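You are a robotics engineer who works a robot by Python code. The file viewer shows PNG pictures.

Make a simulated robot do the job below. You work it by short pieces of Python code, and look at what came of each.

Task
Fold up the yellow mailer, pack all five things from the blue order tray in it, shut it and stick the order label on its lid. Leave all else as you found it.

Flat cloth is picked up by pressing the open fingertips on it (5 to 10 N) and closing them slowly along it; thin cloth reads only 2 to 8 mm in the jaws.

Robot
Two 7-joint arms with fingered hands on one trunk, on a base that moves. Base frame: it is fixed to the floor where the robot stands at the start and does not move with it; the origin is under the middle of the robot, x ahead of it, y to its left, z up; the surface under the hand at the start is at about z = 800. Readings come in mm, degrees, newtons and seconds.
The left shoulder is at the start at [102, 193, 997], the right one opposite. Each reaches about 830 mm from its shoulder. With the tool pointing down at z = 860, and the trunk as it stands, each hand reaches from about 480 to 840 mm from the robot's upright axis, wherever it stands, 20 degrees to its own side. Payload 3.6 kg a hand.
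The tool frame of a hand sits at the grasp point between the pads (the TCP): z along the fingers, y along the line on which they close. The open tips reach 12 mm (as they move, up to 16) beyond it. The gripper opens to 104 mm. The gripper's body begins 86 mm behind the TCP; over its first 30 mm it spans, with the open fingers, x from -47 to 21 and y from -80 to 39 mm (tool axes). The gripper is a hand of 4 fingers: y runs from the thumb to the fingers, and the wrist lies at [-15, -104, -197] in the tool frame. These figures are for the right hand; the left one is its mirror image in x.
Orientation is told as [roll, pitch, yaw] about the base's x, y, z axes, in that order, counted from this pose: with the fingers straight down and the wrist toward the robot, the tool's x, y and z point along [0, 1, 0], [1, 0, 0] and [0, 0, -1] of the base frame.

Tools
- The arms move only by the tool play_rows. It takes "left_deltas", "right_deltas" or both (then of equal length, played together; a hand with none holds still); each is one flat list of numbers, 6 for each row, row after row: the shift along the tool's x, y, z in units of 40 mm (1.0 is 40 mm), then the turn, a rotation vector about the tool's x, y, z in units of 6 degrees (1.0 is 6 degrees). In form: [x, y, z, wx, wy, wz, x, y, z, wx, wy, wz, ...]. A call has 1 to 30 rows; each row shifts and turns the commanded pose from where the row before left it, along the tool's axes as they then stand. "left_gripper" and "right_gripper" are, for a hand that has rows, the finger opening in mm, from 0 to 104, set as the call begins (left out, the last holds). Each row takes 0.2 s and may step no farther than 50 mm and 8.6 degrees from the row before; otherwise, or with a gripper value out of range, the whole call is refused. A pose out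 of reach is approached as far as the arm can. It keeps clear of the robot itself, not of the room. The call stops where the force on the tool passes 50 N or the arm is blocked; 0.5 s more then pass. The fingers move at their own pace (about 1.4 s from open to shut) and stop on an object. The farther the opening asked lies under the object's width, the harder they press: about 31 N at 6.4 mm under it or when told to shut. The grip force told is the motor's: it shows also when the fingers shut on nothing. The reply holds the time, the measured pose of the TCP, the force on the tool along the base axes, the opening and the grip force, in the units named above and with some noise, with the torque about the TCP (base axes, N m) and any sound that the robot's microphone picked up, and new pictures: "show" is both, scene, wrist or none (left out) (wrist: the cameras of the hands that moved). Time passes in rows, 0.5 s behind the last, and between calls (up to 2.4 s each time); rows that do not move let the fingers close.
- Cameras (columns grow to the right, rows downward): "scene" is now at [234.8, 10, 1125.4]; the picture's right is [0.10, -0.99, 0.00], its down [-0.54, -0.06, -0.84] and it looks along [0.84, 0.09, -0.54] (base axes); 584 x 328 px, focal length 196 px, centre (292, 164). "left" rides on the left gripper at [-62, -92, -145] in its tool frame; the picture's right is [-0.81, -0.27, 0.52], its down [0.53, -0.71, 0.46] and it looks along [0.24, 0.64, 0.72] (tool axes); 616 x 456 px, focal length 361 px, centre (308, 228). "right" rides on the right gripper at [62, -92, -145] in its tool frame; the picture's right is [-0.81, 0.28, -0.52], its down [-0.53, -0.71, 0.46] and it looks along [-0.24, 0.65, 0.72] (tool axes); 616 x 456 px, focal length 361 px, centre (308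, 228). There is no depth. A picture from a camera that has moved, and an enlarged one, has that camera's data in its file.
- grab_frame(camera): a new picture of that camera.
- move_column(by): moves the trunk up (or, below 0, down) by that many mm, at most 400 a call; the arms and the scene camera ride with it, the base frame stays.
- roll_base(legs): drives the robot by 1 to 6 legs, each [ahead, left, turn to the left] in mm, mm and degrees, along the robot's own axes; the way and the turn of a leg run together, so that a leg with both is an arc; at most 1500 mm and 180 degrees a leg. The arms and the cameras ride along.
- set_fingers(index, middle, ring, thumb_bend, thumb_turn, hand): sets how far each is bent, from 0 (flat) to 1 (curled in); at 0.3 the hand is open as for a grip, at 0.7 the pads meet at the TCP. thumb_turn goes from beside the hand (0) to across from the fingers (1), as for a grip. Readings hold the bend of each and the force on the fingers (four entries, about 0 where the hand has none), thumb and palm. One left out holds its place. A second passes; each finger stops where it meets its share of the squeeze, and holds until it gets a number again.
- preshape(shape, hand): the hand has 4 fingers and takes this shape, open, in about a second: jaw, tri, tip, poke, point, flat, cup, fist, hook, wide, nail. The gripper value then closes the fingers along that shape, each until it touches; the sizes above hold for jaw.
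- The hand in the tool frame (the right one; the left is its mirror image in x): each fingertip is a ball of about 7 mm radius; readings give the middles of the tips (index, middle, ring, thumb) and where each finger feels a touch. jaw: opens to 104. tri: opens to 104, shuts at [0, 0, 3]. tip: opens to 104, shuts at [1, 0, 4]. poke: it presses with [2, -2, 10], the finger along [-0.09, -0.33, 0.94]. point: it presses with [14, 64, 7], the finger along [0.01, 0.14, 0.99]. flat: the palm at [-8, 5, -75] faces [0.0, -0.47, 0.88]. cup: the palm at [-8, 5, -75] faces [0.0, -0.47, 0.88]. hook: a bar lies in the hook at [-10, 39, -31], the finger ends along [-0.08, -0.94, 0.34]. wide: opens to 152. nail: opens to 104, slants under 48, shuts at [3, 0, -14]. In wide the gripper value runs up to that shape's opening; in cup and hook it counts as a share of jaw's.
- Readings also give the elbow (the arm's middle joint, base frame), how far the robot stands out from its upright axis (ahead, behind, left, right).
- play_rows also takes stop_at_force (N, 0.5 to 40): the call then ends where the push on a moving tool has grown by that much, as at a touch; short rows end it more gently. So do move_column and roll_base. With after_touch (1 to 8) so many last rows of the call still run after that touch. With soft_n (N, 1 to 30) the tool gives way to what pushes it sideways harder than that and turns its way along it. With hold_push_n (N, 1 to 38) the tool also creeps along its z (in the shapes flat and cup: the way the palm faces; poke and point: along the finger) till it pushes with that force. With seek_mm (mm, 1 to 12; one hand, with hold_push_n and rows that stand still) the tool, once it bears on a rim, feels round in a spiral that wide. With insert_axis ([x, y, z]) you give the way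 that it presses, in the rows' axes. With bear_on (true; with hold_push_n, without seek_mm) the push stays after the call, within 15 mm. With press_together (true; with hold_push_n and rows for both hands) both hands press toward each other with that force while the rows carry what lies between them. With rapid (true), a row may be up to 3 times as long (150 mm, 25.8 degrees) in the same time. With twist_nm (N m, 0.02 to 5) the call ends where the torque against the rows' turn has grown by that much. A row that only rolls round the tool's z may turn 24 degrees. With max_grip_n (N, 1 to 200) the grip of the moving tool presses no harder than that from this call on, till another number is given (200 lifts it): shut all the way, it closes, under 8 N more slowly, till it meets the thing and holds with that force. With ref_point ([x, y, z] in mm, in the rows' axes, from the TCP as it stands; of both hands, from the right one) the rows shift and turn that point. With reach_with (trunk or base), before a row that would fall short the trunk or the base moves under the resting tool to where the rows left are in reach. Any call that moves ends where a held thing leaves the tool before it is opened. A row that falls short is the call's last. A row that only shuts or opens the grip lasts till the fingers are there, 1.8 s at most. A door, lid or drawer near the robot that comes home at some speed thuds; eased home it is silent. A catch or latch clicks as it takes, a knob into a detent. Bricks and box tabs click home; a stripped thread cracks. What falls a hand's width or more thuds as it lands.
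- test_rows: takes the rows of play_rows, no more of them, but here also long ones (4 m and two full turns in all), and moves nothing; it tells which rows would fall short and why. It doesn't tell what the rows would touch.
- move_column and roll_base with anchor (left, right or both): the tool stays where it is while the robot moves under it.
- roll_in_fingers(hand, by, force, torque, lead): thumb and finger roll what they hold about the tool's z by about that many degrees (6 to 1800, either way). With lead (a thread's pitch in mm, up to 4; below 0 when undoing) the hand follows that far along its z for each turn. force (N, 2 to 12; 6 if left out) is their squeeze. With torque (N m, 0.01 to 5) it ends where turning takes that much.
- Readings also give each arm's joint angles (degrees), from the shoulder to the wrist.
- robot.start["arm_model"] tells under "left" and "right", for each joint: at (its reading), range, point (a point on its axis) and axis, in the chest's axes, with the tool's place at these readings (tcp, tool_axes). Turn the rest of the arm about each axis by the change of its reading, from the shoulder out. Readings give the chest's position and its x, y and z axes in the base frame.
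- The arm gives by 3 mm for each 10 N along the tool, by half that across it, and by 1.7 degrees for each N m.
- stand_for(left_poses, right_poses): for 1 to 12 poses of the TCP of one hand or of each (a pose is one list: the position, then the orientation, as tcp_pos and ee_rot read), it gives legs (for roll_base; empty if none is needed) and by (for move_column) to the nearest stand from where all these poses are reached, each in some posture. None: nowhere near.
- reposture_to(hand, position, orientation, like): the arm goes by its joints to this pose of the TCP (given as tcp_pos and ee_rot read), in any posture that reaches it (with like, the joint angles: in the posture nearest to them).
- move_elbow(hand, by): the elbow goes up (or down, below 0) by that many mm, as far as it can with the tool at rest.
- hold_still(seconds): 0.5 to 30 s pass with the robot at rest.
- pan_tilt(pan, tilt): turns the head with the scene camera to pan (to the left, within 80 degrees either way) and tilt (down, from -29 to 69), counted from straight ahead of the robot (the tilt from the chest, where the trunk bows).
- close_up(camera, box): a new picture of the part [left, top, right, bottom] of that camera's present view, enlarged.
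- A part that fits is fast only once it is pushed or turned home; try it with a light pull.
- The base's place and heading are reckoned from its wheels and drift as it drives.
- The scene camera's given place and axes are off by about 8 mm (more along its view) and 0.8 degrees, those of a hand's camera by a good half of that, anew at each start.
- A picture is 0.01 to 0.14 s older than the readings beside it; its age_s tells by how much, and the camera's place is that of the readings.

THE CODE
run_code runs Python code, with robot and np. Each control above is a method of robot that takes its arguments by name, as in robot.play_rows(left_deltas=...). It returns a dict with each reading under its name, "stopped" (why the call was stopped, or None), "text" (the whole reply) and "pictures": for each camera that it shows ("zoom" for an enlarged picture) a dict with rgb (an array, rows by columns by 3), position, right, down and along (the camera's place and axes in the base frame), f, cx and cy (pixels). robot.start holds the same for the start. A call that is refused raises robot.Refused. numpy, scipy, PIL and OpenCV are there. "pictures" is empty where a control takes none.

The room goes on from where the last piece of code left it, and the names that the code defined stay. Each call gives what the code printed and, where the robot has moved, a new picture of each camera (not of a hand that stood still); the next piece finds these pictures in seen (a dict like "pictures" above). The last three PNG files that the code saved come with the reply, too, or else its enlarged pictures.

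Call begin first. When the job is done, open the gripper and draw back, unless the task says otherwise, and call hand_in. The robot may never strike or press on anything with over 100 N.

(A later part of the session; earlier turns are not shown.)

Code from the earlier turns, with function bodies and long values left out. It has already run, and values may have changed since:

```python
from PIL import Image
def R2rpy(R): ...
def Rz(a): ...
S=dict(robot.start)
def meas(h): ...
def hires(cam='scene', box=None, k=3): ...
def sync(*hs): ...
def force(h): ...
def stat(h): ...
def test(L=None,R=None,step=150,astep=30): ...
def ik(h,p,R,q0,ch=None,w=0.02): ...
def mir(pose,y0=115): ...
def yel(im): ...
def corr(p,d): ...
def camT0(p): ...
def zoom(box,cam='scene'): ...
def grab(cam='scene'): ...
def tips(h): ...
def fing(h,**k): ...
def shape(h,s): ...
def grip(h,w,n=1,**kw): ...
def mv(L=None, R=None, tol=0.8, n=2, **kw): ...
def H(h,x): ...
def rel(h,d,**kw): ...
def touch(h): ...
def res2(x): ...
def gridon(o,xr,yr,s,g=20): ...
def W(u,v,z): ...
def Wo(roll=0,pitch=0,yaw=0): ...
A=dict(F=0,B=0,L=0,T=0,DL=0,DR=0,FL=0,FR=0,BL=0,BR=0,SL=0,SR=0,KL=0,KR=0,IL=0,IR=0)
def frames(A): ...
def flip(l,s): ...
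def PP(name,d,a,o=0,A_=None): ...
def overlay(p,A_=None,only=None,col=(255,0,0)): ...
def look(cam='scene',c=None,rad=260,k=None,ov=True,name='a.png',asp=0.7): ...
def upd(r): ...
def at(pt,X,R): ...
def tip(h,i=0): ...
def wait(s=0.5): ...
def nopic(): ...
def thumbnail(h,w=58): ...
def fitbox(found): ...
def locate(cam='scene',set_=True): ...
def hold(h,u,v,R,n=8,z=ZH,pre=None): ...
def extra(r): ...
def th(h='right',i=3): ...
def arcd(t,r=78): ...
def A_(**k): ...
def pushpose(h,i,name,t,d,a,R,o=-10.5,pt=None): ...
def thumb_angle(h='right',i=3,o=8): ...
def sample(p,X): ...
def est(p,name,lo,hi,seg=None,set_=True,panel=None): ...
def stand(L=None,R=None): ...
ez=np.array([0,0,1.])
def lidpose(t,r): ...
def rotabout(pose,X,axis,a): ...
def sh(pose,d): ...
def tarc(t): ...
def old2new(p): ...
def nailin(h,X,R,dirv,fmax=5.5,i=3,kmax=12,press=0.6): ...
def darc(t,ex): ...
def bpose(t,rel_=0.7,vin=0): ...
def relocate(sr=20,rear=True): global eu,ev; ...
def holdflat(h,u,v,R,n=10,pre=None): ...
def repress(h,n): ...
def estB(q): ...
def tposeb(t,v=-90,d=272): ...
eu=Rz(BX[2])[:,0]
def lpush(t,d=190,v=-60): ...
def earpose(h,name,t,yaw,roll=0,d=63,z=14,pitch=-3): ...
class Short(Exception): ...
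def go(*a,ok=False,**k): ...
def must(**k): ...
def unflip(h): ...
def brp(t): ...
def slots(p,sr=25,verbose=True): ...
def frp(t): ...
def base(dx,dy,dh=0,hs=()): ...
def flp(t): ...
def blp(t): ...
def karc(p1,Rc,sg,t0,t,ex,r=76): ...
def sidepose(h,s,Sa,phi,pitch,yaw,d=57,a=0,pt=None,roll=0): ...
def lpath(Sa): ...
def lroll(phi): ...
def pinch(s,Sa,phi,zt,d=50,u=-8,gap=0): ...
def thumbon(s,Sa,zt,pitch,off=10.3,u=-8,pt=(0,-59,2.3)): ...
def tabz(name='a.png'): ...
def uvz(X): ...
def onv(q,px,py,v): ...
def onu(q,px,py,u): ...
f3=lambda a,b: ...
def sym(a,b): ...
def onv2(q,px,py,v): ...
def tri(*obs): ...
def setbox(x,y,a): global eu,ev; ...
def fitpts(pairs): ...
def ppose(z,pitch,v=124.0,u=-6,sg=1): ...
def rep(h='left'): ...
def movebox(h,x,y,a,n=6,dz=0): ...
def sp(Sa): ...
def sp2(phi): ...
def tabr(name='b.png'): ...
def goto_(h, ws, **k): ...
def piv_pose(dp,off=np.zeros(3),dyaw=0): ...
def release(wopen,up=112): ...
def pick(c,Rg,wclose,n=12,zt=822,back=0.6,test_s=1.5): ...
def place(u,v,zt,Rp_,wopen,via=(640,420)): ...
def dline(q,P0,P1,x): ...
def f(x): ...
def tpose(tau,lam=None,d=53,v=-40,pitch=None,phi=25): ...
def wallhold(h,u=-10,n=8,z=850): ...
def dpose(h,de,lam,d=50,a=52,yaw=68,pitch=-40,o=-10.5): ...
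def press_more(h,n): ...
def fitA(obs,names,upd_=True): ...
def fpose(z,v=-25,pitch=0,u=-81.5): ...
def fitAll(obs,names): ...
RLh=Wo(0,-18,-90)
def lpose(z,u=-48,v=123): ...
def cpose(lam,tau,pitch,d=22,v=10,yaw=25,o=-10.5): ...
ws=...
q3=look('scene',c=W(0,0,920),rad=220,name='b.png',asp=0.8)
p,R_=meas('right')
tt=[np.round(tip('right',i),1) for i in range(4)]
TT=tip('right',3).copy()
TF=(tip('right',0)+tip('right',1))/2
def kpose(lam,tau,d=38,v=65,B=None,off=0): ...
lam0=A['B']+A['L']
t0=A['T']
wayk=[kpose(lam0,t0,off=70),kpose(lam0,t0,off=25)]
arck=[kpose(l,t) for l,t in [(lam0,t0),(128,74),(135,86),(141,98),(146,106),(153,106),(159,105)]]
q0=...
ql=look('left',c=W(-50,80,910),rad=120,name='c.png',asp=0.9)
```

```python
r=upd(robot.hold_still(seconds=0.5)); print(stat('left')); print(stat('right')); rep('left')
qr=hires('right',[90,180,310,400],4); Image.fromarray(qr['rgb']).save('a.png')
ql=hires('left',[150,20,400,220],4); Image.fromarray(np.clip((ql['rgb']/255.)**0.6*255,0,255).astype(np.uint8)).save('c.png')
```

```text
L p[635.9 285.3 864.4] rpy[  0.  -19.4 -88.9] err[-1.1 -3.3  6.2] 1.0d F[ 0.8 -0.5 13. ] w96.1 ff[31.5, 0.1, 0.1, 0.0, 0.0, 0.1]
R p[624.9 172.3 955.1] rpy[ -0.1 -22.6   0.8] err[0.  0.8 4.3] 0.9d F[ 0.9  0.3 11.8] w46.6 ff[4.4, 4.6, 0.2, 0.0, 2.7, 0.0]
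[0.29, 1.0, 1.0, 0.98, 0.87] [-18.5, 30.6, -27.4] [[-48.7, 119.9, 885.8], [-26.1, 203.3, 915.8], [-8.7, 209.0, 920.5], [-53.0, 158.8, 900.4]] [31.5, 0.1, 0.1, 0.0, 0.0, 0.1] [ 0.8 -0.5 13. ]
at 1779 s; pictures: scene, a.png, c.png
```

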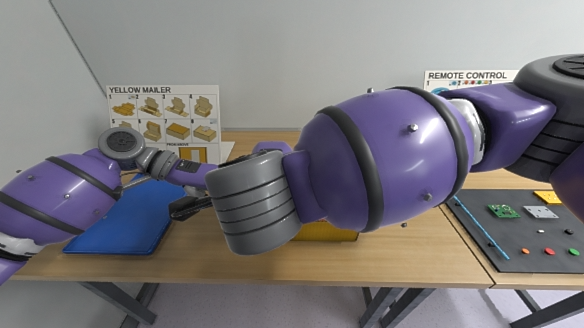

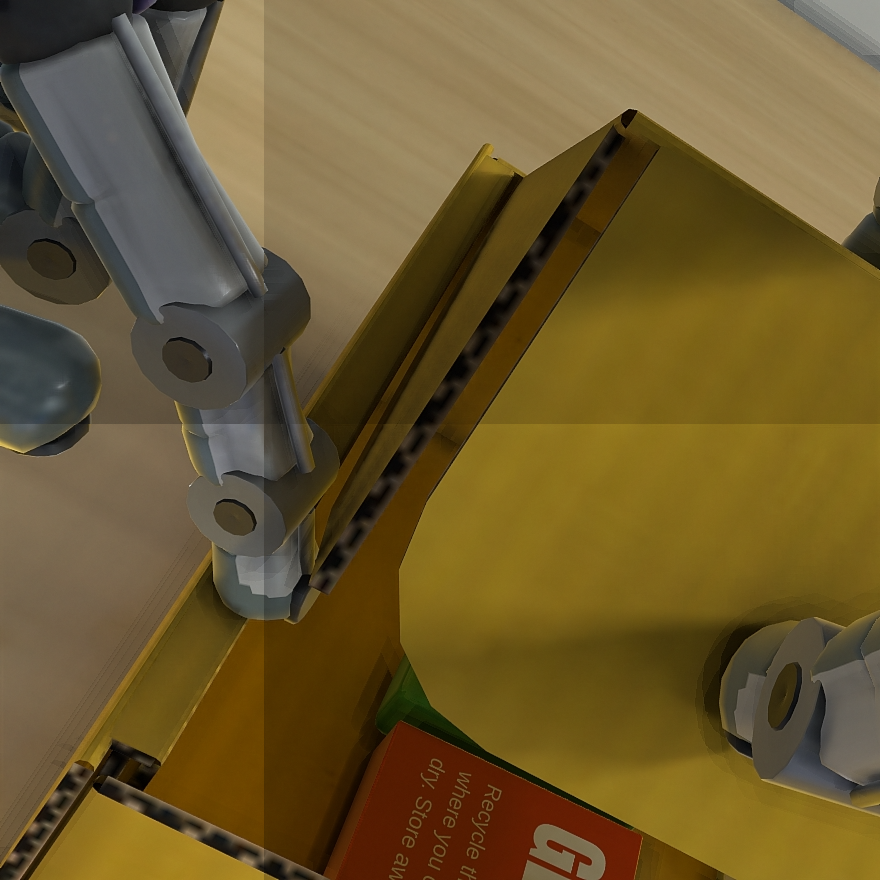

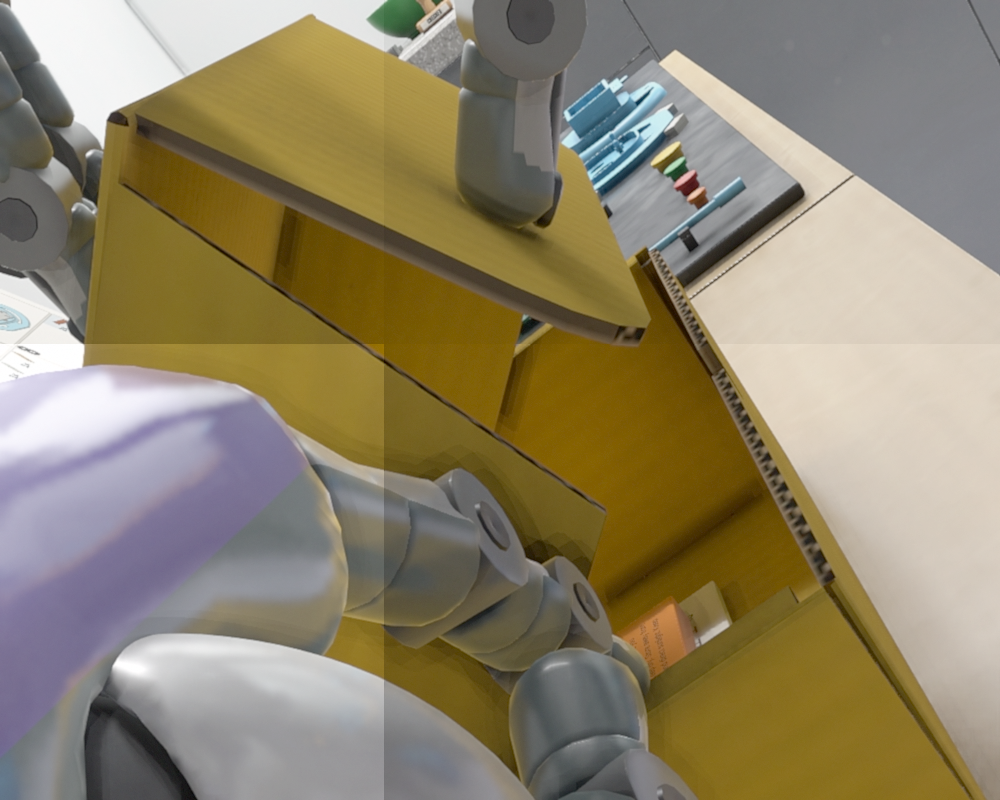

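```python
r=go(R=[kpose(141,98),kpose(135,86),kpose(128,74)],keep=True,ok=True,step=8)
print(stat('left'))
p,R_=meas('left'); go(L=(p+ez*5,RLh),quiet=True,ok=True)
mv(L=lpose(894,v=127.5),n=2); print(np.round(uvz(tips('left')[0]),1))
go(L=lpose(884,v=127.5),step=2,stop_at_force=3,quiet=True); sync('left')
press_more('left',12); rep('left')
qr=look('right',c=W(-48,123,885),rad=70,name='a.png',asp=0.9,ov=False)
```

```text
R p[ 644.1  173.  1001.9] rpy[-0.1  5.1  1.2] err[-0.9  1.1 -0.1] 0.3d F[ 0.2  0.  -0.1] w46.1 ff[0.0, 0.2, 0.1, 0.0, 0.0, 0.0]
L p[636.3 285.7 864.6] rpy[  0.1 -19.5 -89.2] err[-0.7 -2.9  6.4] 1.1d F[-0.   0.6 12.8] w96.1 ff[13.2, 0.0, 0.0, 0.1, 0.0, 0.1]
L p[633.4 293.3 875.1] rpy[  0.2 -18.3 -89.1] err[-1.4  1.1 -1.3] 0.4d F[ 0.1 -0.7 -0.3] w96.1 ff[0.1, 0.0, 0.0, 0.1, 0.1, 0.1]
[-50.  126.9 894.9]
L p[637.1 295.1 862.4] rpy[ -0.4 -19.4 -88.7] err[0.1 0.1 4.8] 1.3d F[ 0.2  0.2 12.4] w0.0 ff[11.5, 0.0, 0.0, 0.1, 0.0, 0.1]
[0.27, 1.0, 1.0, 0.98, 0.87] [-18.5, 30.6, -27.4] [[-46.5, 128.3, 884.0], [-24.3, 213.1, 913.7], [-6.9, 218.8, 918.3], [-51.3, 168.5, 898.5]] [11.5, 0.0, 0.0, 0.1, 0.0, 0.1] [ 0.2  0.2 12.4]
at 1789 s; pictures: scene, right, left, a.png
```

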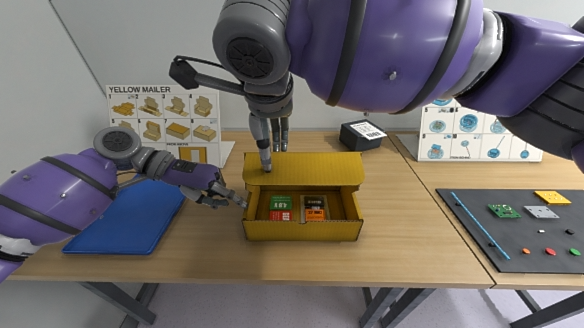

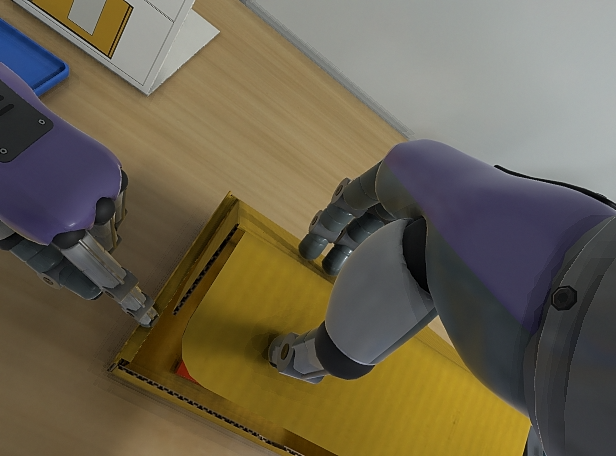

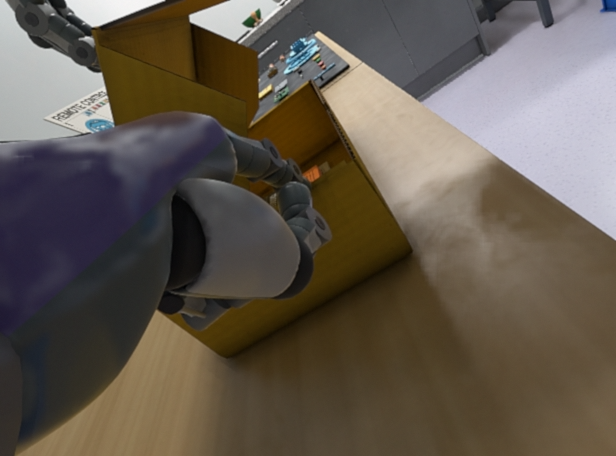

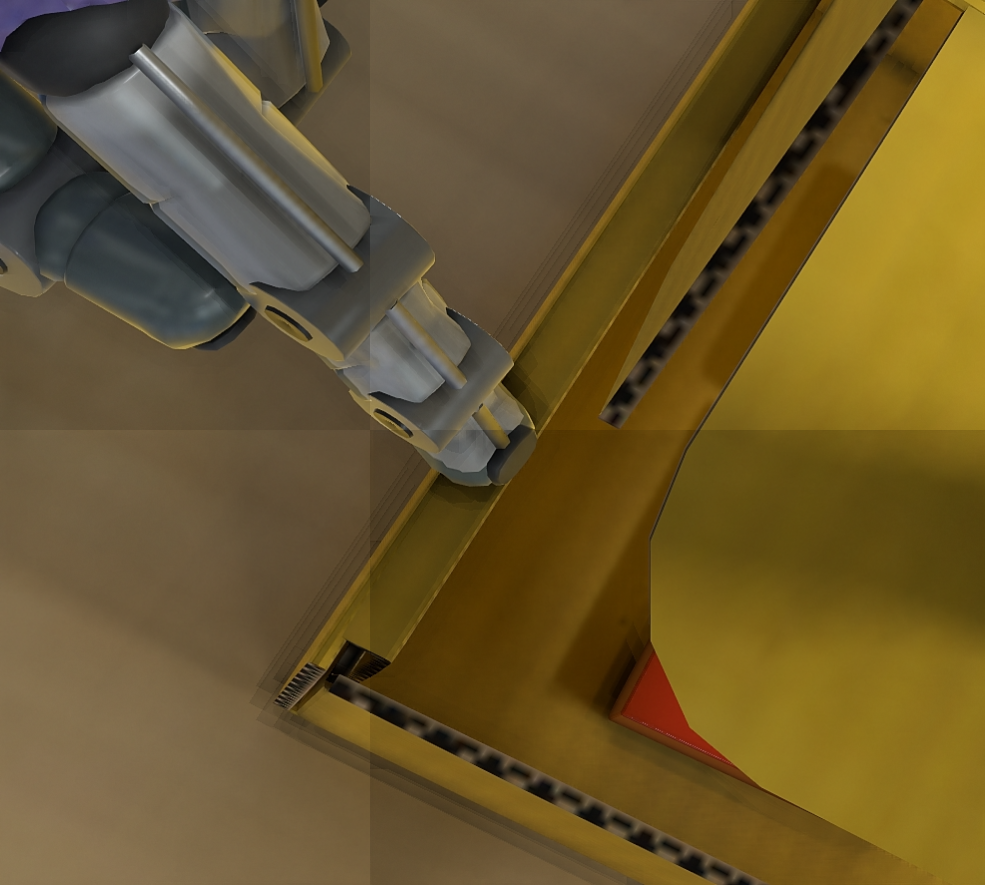

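```python
for w in [kpose(135,86),kpose(141,98),kpose(146,106)]:
    r=go(R=w,keep=True,ok=True,step=8)
A['L']=146-A['B']; A['T']=106
print(stat('left')); rep('right')
qr=look('right',c=W(-60,60,905),rad=110,name='a.png',asp=0.9); ql=look('left',c=W(-60,80,910),rad=100,name='c.png',asp=0.9)
```

```text
R p[633.  172.8 981. ] rpy[ 0.1 -7.   1.1] err[-0.2  1.1 -2. ] 0.2d F[-0.7  0.   0.9] w47.2 ff[0.0, 0.1, 0.1, 0.0, 1.7, 0.1]
R p[627.2 172.3 963.2] rpy[ -0.1 -16.3   1.1] err[-0.3  0.7 -1.9] 0.1d F[-1.8  0.4  1.7] w46.5 ff[0.0, 0.0, 0.0, 0.1, 3.2, 0.0]
R p[623.6 172.4 949.3] rpy[ -0.2 -21.7   1.3] err[-1.3  0.8 -1.5] 0.3d F[-3.5  0.4  2.7] w47.0 ff[0.0, 0.1, 0.0, 0.0, 3.6, 0.0]
L p[636.7 294.  862.9] rpy[ -0.4 -19.4 -88.9] err[-0.4 -1.   5.3] 1.3d F[-1.3 -0.2 11.8] w96.4 ff[11.4, 0.1, 0.0, 0.0, 0.0, 0.0]
[0.52, 0.53, 0.52, 0.51, 1.0] [0.2, -31.2, 3.3] [[-18.8, 71.9, 956.7], [-19.4, 54.1, 957.9], [-19.1, 39.3, 959.8], [-76.6, 65.9, 934.7]] [0.0, 0.1, 0.0, 0.0, 3.6, 0.0] [-3.5  0.4  2.7]
at 1792 s; pictures: scene, right, left, a.png, c.png
```

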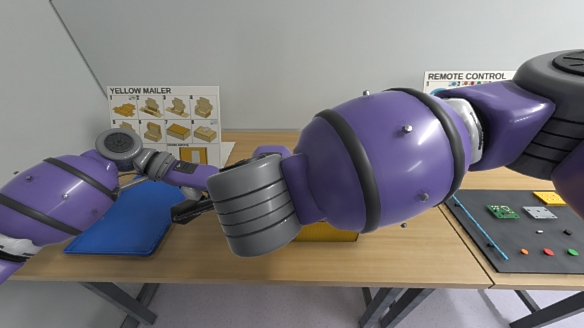

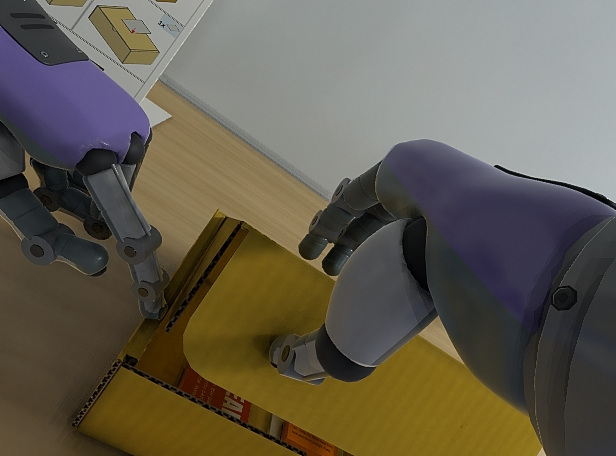

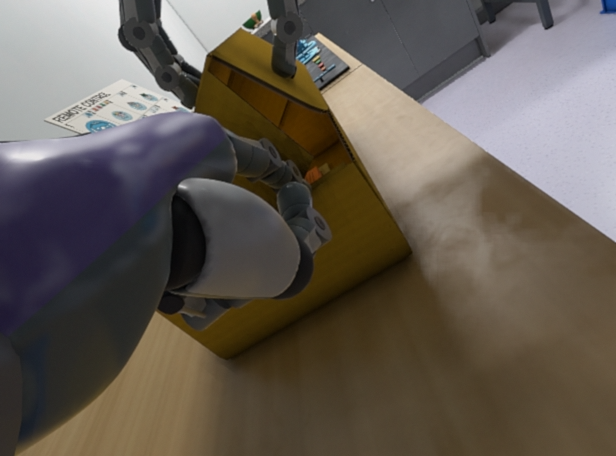

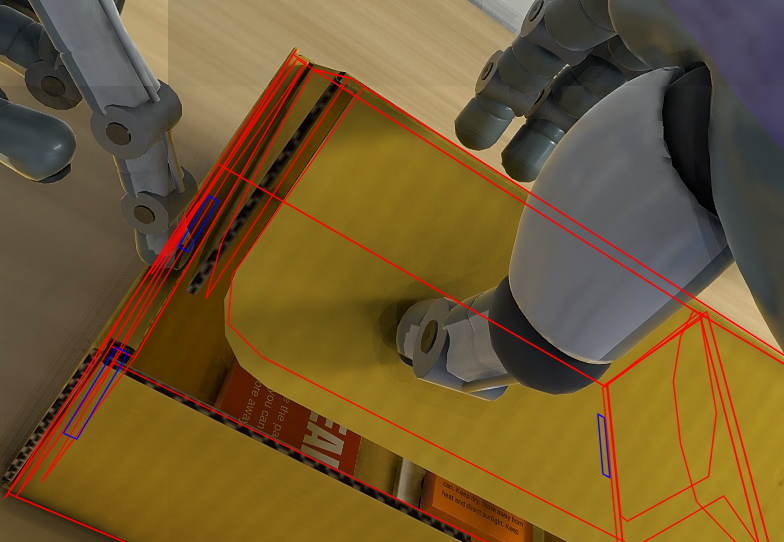

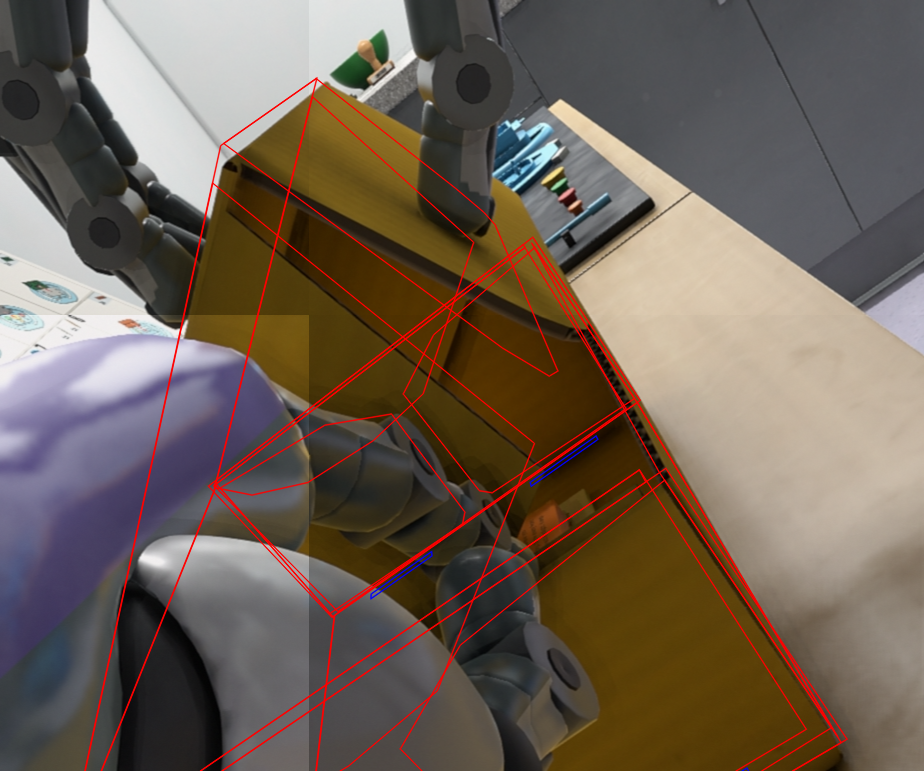

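```python
def tipinfo():
    for v in (93,-93): print('tuck tip',np.round(uvz(PP('T',74,v,-3)),1))
    O,e,ax,n=frames(A)['T']; X=tips('right')[3]; print('thumb d,o',round((X-O)@e,1),round((X-O)@n,1))
    O,e,ax,n=frames(A)['L']; X=tips('right')[0]; print('index s,o',round((X-O)@e,1),round((X-O)@n,1))
fitA([(qr,345,77,'L',(159,116)),(qr,290,386,'T',(74,-90),(74,90)),(qr,450,465,'T',(74,-90),(74,90)),(ql,232,163,'L',(159,116)),(ql,577,335,'T',(74,93)),(ql,530,458,'DL',(68,-128)),(qr,193,292,'DL',(68,-128))],['B','L','T','DL']); print(A['B']+A['L']); tipinfo()
X,res=tri((qr,240,362),(ql,577,335)); print('tip tri',np.round(uvz(X),1),res)
X,res=tri((qr,108,363),(ql,668,480)); print('front wall top left',np.round(uvz(X),1),res)
X,res=tri((qr,345,77),(ql,232,163)); print('lid corner',np.round(uvz(X),1),res)
```

```text
{'B': np.float64(90.6), 'L': np.float64(56.3), 'T': np.float64(100.3), 'DL': np.float64(90.8)} res [ 0.1 -0.9  2.7  3.  -4.9 -2.3  1.9  4.1  1.7  1.3  0.3  0.3]
146.9431301735541
tuck tip [-83.6  93.  900.2]
tuck tip [-83.6 -93.  900.2]
thumb d,o 39.5 -9.9
index s,o 125.4 -9.3
tip tri [-83.   98.6 904.2] [0.2 0.2]
front wall top left [-82.2 124.  878.9] [0.5 0.5]
lid corner [-51.9 115.7 967.2] [1. 1.]
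at 1792 s; pictures: none, as the robot has not moved
```

```python
r=go(R=kpose(147,115),keep=True,ok=True,step=4)
A['T']=108
print(stat('left')); rep('right')
qr=look('right',c=W(-60,60,905),rad=110,name='a.png',asp=0.9); ql=look('left',c=W(-60,80,910),rad=100,name='c.png',asp=0.9)
```

```text
R p[629.4 172.  943.5] rpy[ -0.2 -21.5   1.3] err[-1.9  0.3 -1.8] 0.5d F[-4.6  0.9  2.5] w46.5 ff[0.1, 0.0, 0.0, 0.0, 4.8, 0.0]
L p[636.8 294.1 863. ] rpy[ -0.4 -19.4 -88.8] err[-0.2 -0.9  5.4] 1.3d F[ 0.   0.8 11.6] w96.4 ff[11.2, 0.0, 0.0, 0.1, 0.0, 0.0]
[0.52, 0.53, 0.52, 0.52, 1.0] [0.3, -32.2, 2.7] [[-13.0, 71.4, 950.8], [-13.6, 53.6, 952.0], [-13.3, 38.8, 953.8], [-72.0, 65.5, 929.2]] [0.1, 0.0, 0.0, 0.0, 4.8, 0.0] [-4.6  0.9  2.5]
at 1793 s; pictures: scene, right, a.png, c.png
```

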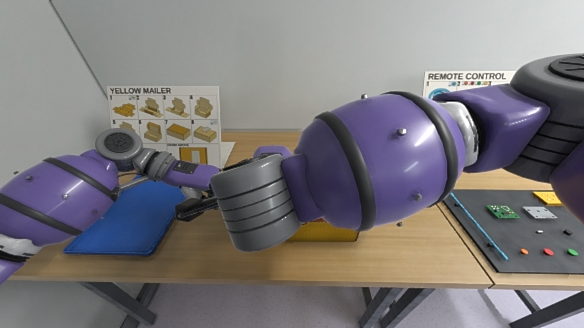

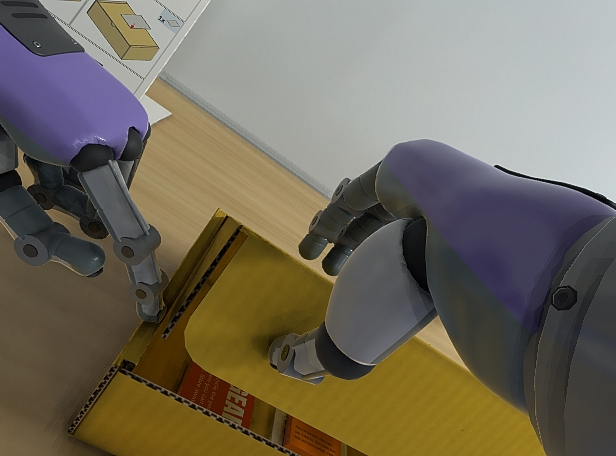

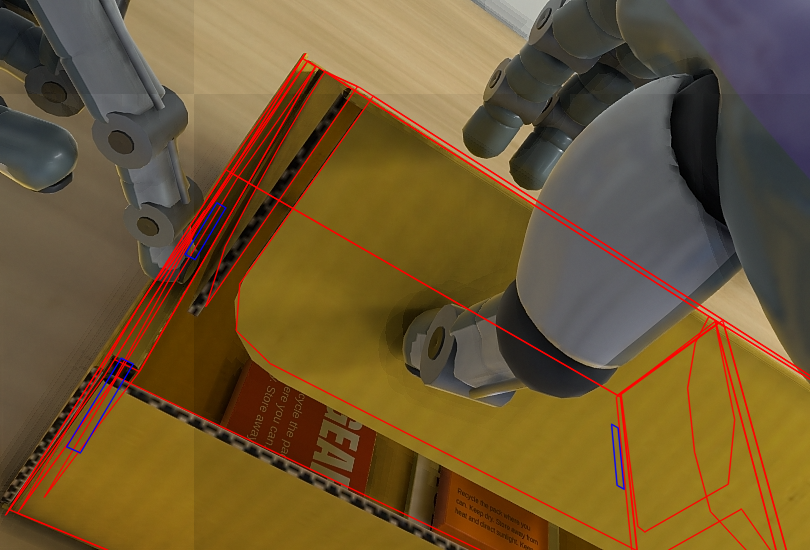

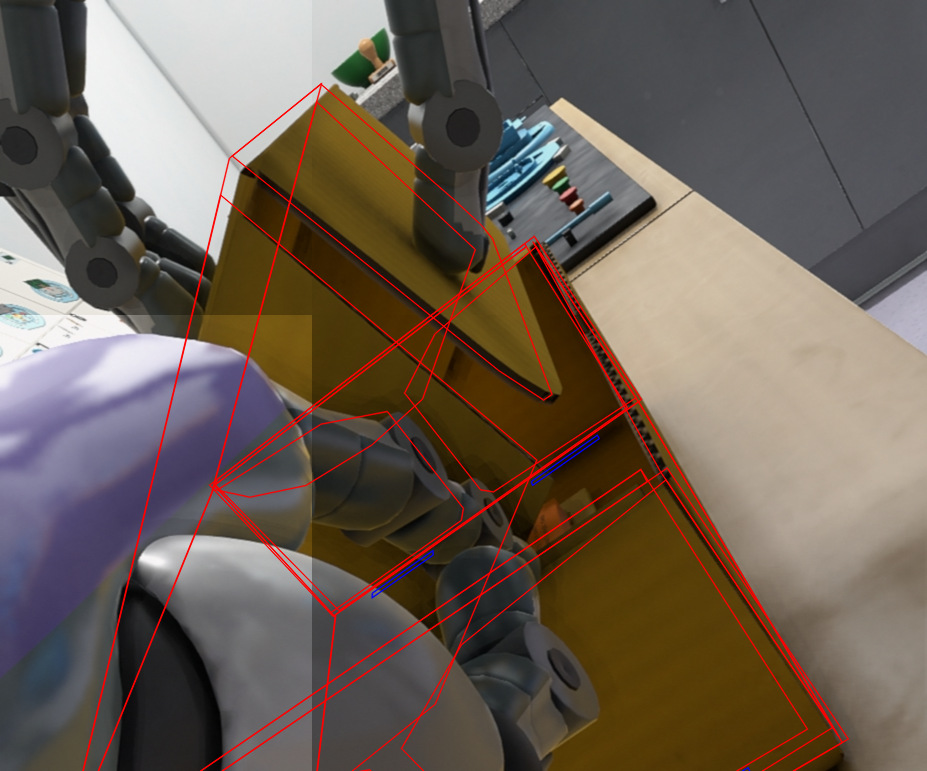

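```python
for w in [kpose(151,115),kpose(155,114),kpose(158,113)]:
    r=go(R=w,keep=True,ok=True,step=4)
    if force('right')[2]>9: break
A['L']=158-A['B']; A['T']=106
print(stat('left')); rep('right')
qr=look('right',c=W(-60,60,895),rad=110,name='a.png',asp=0.9,ov=False); ql=look('left',c=W(-60,80,900),rad=100,name='c.png',asp=0.9,ov=False)
```

```text
R p[626.1 173.  937.7] rpy[ -0.5 -25.7   1.5] err[-0.9  1.4  1.1] 0.6d F[-3.5 -0.7  3. ] w45.9 ff[0.1, 0.1, 0.0, 0.0, 3.7, 0.1]
R p[621.2 173.4 926.8] rpy[ -0.2 -29.9   1.1] err[-1.5  1.9 -1.1] 0.2d F[-2.  -0.8  0.8] w46.1 ff[0.0, 0.0, 0.1, 0.0, 3.4, 0.0]
R p[619.2 173.1 921.3] rpy[ -0.3 -33.    1.3] err[-0.4  1.6  0. ] 0.4d F[-4.2 -1.1  2.3] w46.0 ff[0.0, 0.0, 0.0, 0.1, 3.1, 0.1]
L p[636.9 294.2 862.9] rpy[ -0.4 -19.4 -88.8] err[-0.1 -0.7  5.3] 1.3d F[ 0.5  1.9 12.3] w0.0 ff[11.4, 0.1, 0.0, 0.0, 0.0, 0.0]
[0.52, 0.53, 0.52, 0.52, 1.0] [-0.1, -30.6, 3.0] [[-25.2, 72.6, 934.4], [-26.0, 54.8, 935.5], [-26.1, 40.0, 937.4], [-77.2, 66.4, 902.1]] [0.0, 0.0, 0.0, 0.1, 3.1, 0.1] [-4.2 -1.1  2.3]
at 1796 s; pictures: scene, right, left, a.png, c.png
```

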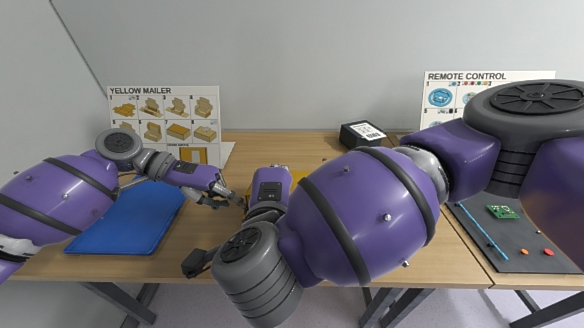

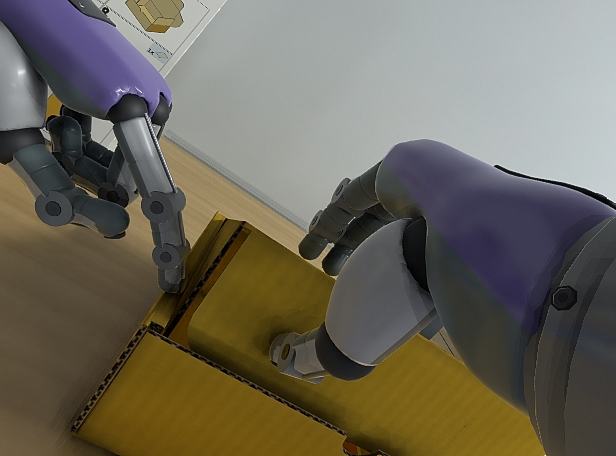

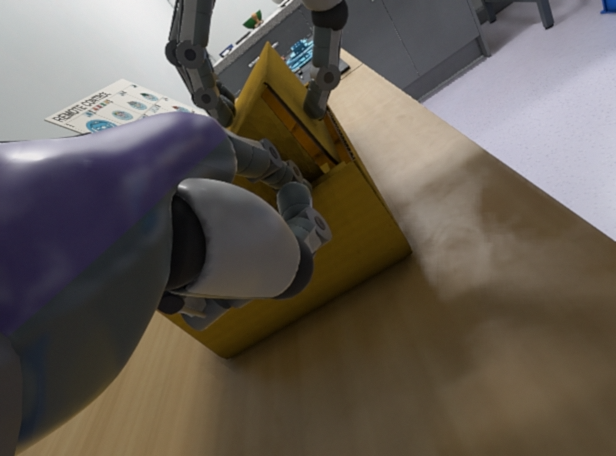

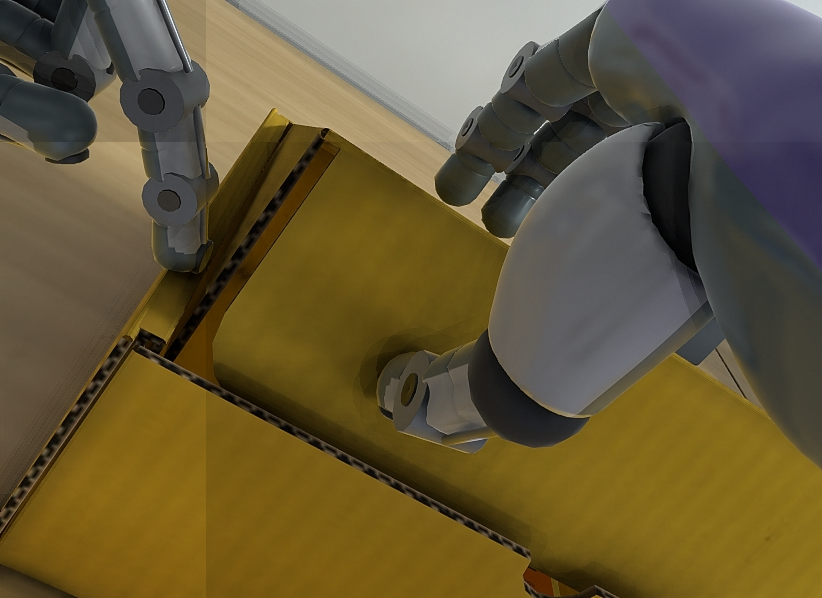

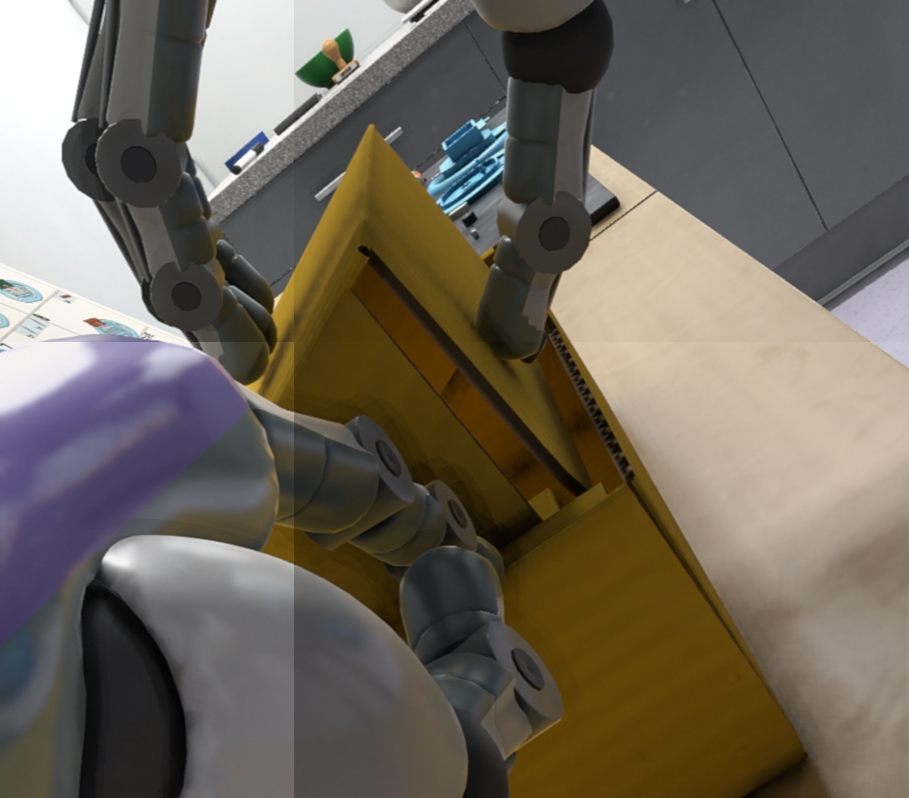

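```python
def gpose(lam,pitch,s=125,v=63,o=-10.5,yaw=0):
    return at(TF,PP('L',s,v,o,A_(L=lam-A['B'])),Wo(0,pitch,yaw))
print(test(R=[gpose(160,-22),gpose(163,-10),gpose(170,-8),gpose(180,-8)]))
for w in [gpose(160,-24),gpose(163,-12),gpose(168,-10)]:
    r=go(R=w,keep=True,ok=True,step=5,astep=4)
    if force('right')[2]>12: break
print(stat('left')); rep('right')
qr=look('right',c=W(-60,60,890),rad=120,name='a.png',asp=0.9,ov=False); ql=look('left',c=W(-60,80,890),rad=100,name='c.png',asp=0.9,ov=False)
```

```text
every row is in reach
right fingertips at the last pose, as now bent (base frame): [[652.0, 41.0, 889.0], [648.0, 25.0, 889.0], [646.0, 9.0, 893.0], [591.0, 47.0, 882.0]]
R p[612.3 172.4 923. ] rpy[ -0.1 -24.1   1.2] err[ 1.8  0.7 -1.1] 0.2d F[ 0.2 -0.6  2. ] w46.4 ff[0.6, 2.0, 0.1, 0.1, 0.0, 0.0]
R p[608.  172.7 922.8] rpy[ -0.3 -12.3   1.3] err[ 1.4  1.1 -1.5] 0.5d F[1.2 0.2 2.6] w46.3 ff[0.0, 2.3, 0.1, 0.1, 0.1, 0.1]
R p[604.7 172.3 913.1] rpy[ -0.2 -10.    1.3] err[ 1.7  0.7 -1.9] 0.3d F[ 1.3 -0.1  2. ] w46.4 ff[0.1, 1.6, 0.1, 0.1, 0.0, 0.0]
L p[637.  294.6 862.7] rpy[ -0.3 -19.4 -89. ] err[-0.  -0.4  5.1] 1.3d F[-1.2  1.3 11.2] w96.3 ff[11.6, 0.0, 0.0, 0.1, 0.0, 0.0]
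[0.52, 0.53, 0.52, 0.52, 1.0] [0.2, -30.3, 3.0] [[-37.3, 72.0, 914.2], [-37.8, 55.9, 913.2], [-36.5, 39.5, 917.3], [-97.0, 66.1, 904.9]] [0.1, 1.6, 0.1, 0.1, 0.0, 0.0] [ 1.3 -0.1  2. ]
at 1799 s; pictures: scene, right, left, a.png, c.png
```

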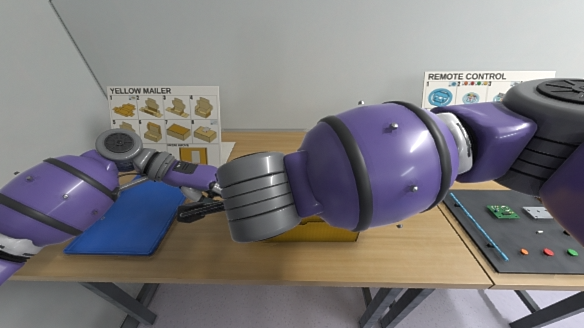

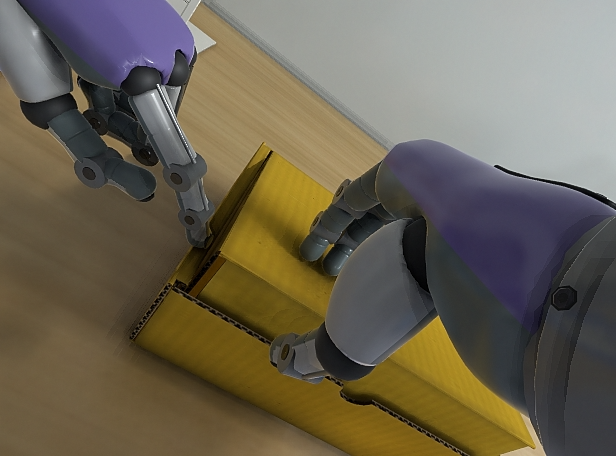

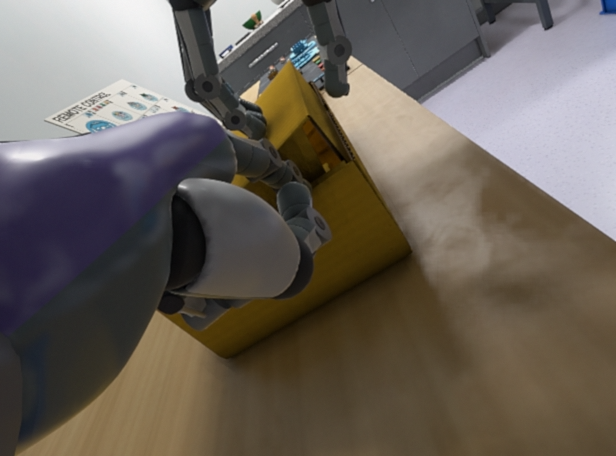

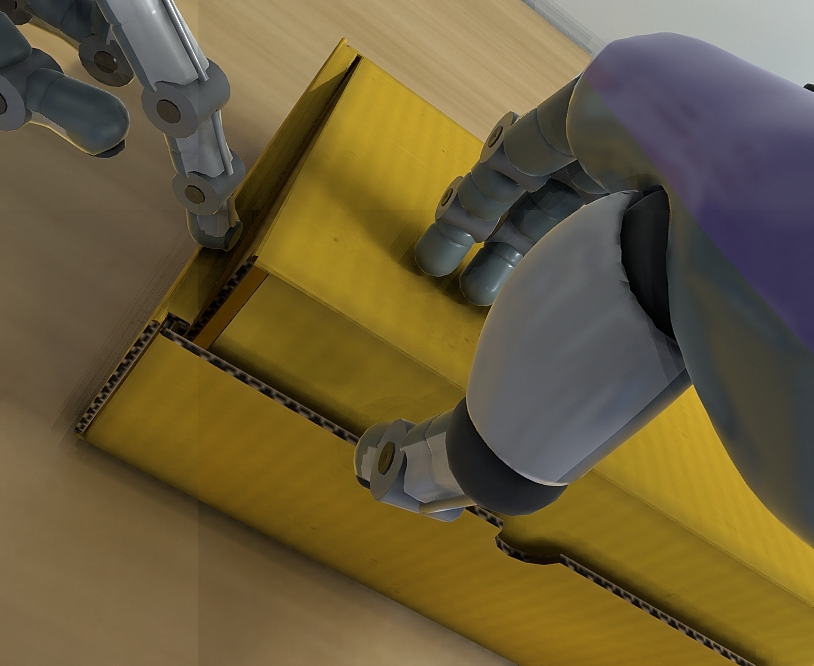

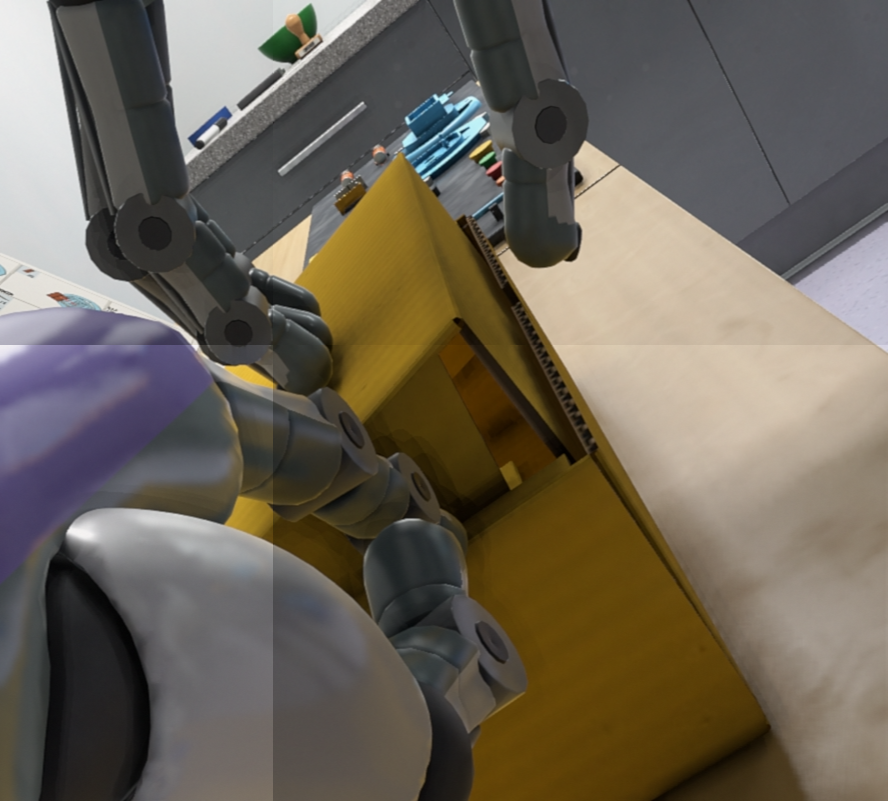

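```python
p,R_=meas('left'); goto_('left',[(p+np.array([0,6,25.]),RLh),(p+np.array([-30,50,45.]),RLh)],step=15)
r=go(R=gpose(174,-4,s=132),keep=True,ok=True,step=4)
r=go(R=gpose(184,-4,s=132),keep=True,step=1.5,stop_at_force=6)
print(r['text'][-600:]); rep('right')
qr=look('right',c=W(-50,40,880),rad=140,name='a.png',asp=0.9,ov=False); ql=look('left',c=W(-60,80,880),rad=120,name='c.png',asp=0.9,ov=False)
```

```text
!! short ['left']
R p[593.9 173.1 904.3] rpy[-0.1 -4.3  1.3] err[ 1.1  1.7 -1.9] 0.4d F[0.5 0.5 0.8] w46.2 ff[0.0, 1.3, 0.0, 0.0, 0.0, 0.1]
  >> stopped in row 16 (right hand): FORCE
R p[592.1 172.8 887.4] rpy[-0.  -4.4  1.2] err[1.4 1.5 4.2] 0.4d F[0.5 1.5 2.1] w46.1 ff[0.0, 2.7, 0.0, 0.0, 0.1, 0.1]
[121.7, 14.4, -96.9, 118.7, 46.2, -93.8, 103.5]
right_elbow: [474.5, -233.1, 1106.8]
right joints allow a turn about the tool's z of: [90.0, -250.0]
trunk travel left (down, up): [-344.0, 192.0]
robot x, y, heading: [149.8, 89.1, -12.9]
stands out: [534.0, 275.0, 526.0, 303.0]
chest position: [210.1, 71.1, 1122.7]
chest axes: [[0.8275, -0.1885, -0.5289], [0.222, 0.975, -0.0001], [0.5157, -0.1173, 0.8487]]
head pan, tilt: [-0.1, 38.0]
stopped in row 16 (right hand): the force on the tool changed by as much as was asked; the commanded pose now lies on the row's line, as far along as the tool got
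[0.53, 0.52, 0.52, 0.52, 1.0] [0.2, -30.3, 3.0] [[-50.8, 72.6, 885.8], [-50.2, 56.1, 885.4], [-48.9, 40.2, 888.5], [-110.3, 66.9, 882.1]] [0.0, 2.7, 0.0, 0.0, 0.1, 0.1] [0.5 1.5 2.1]
at 1805 s; pictures: scene, right, left, a.png, c.png
```

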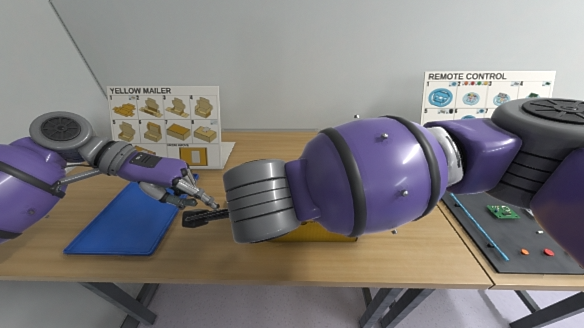

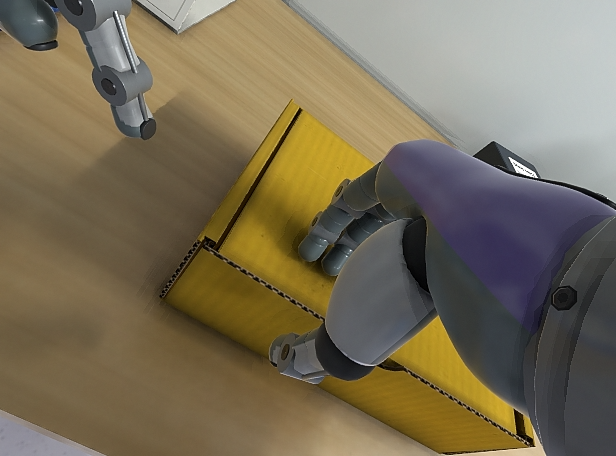

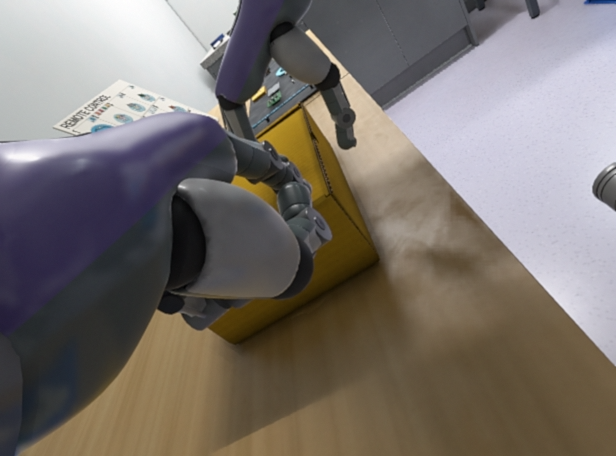

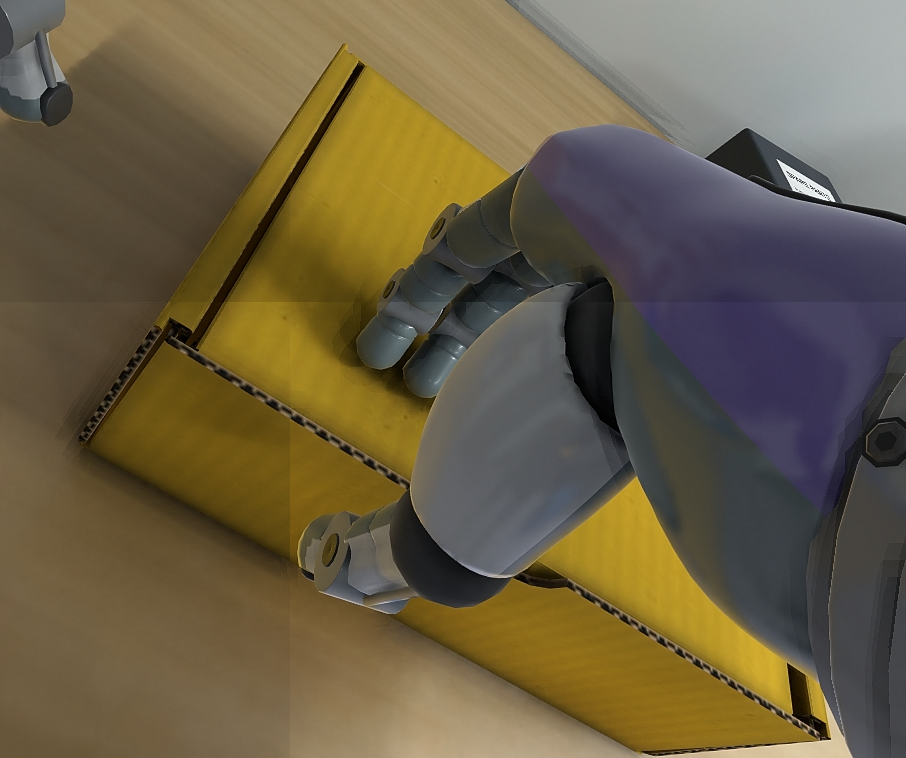

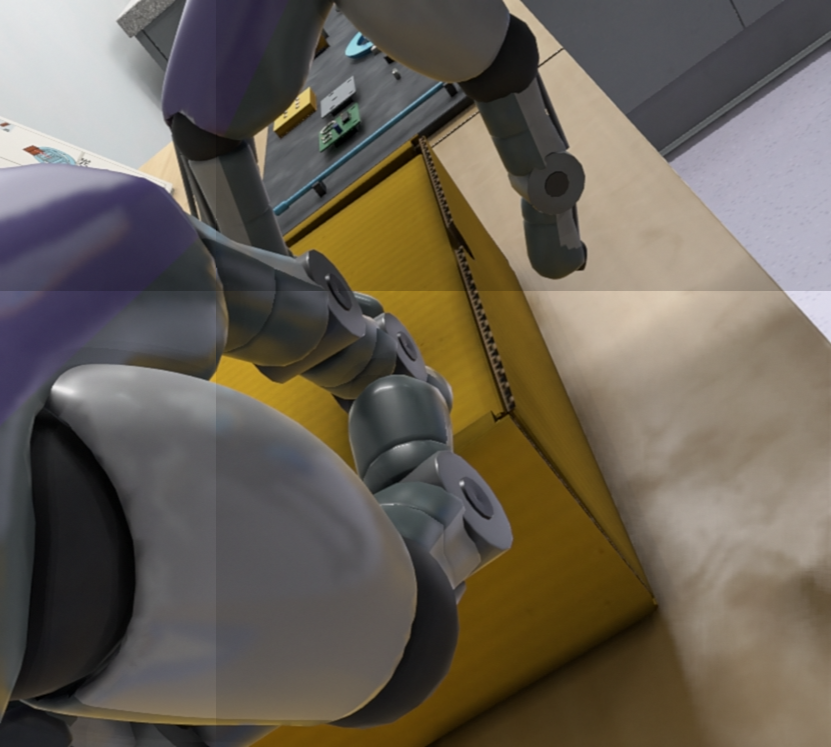

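```python
sync('right'); press_more('right',9); print(np.round([uvz(x) for x in tips('right')],1))
r=upd(robot.hold_still(seconds=1.5)); print(extra(r), stat('right'))
p,R_=meas('right'); goto_('right',[(p+ez*40,R_)],step=8)
r=upd(robot.hold_still(seconds=2)); print(extra(r))
qr=look('right',c=W(-30,40,870),rad=160,name='a.png',asp=0.9,ov=False); ql=look('left',c=W(-60,80,880),rad=120,name='c.png',asp=0.9,ov=False)
```

```text
R p[592.9 173.2 886. ] rpy[-0.1 -4.8  1.1] err[0.8 0.4 3.3] 0.4d F[-1.  -1.7 11.9] w46.0 ff[8.8, 3.2, 0.1, 0.1, 0.1, 0.0]
[[ -49.8   72.7  883.8]
 [ -49.4   56.4  884.2]
 [ -48.1   40.6  887.4]
 [-109.4   67.3  880.5]]
 R p[592.7 172.7 886.4] rpy[-0.2 -4.5  1.1] err[ 0.6 -0.2  3.7] 0.3d F[-1.9  1.2 10.3] w46.4 ff[3.1, 7.2, 0.0, 0.0, 0.0, 0.1]
  !! short ['right']
at 1812 s; pictures: scene, right, a.png, c.png
```

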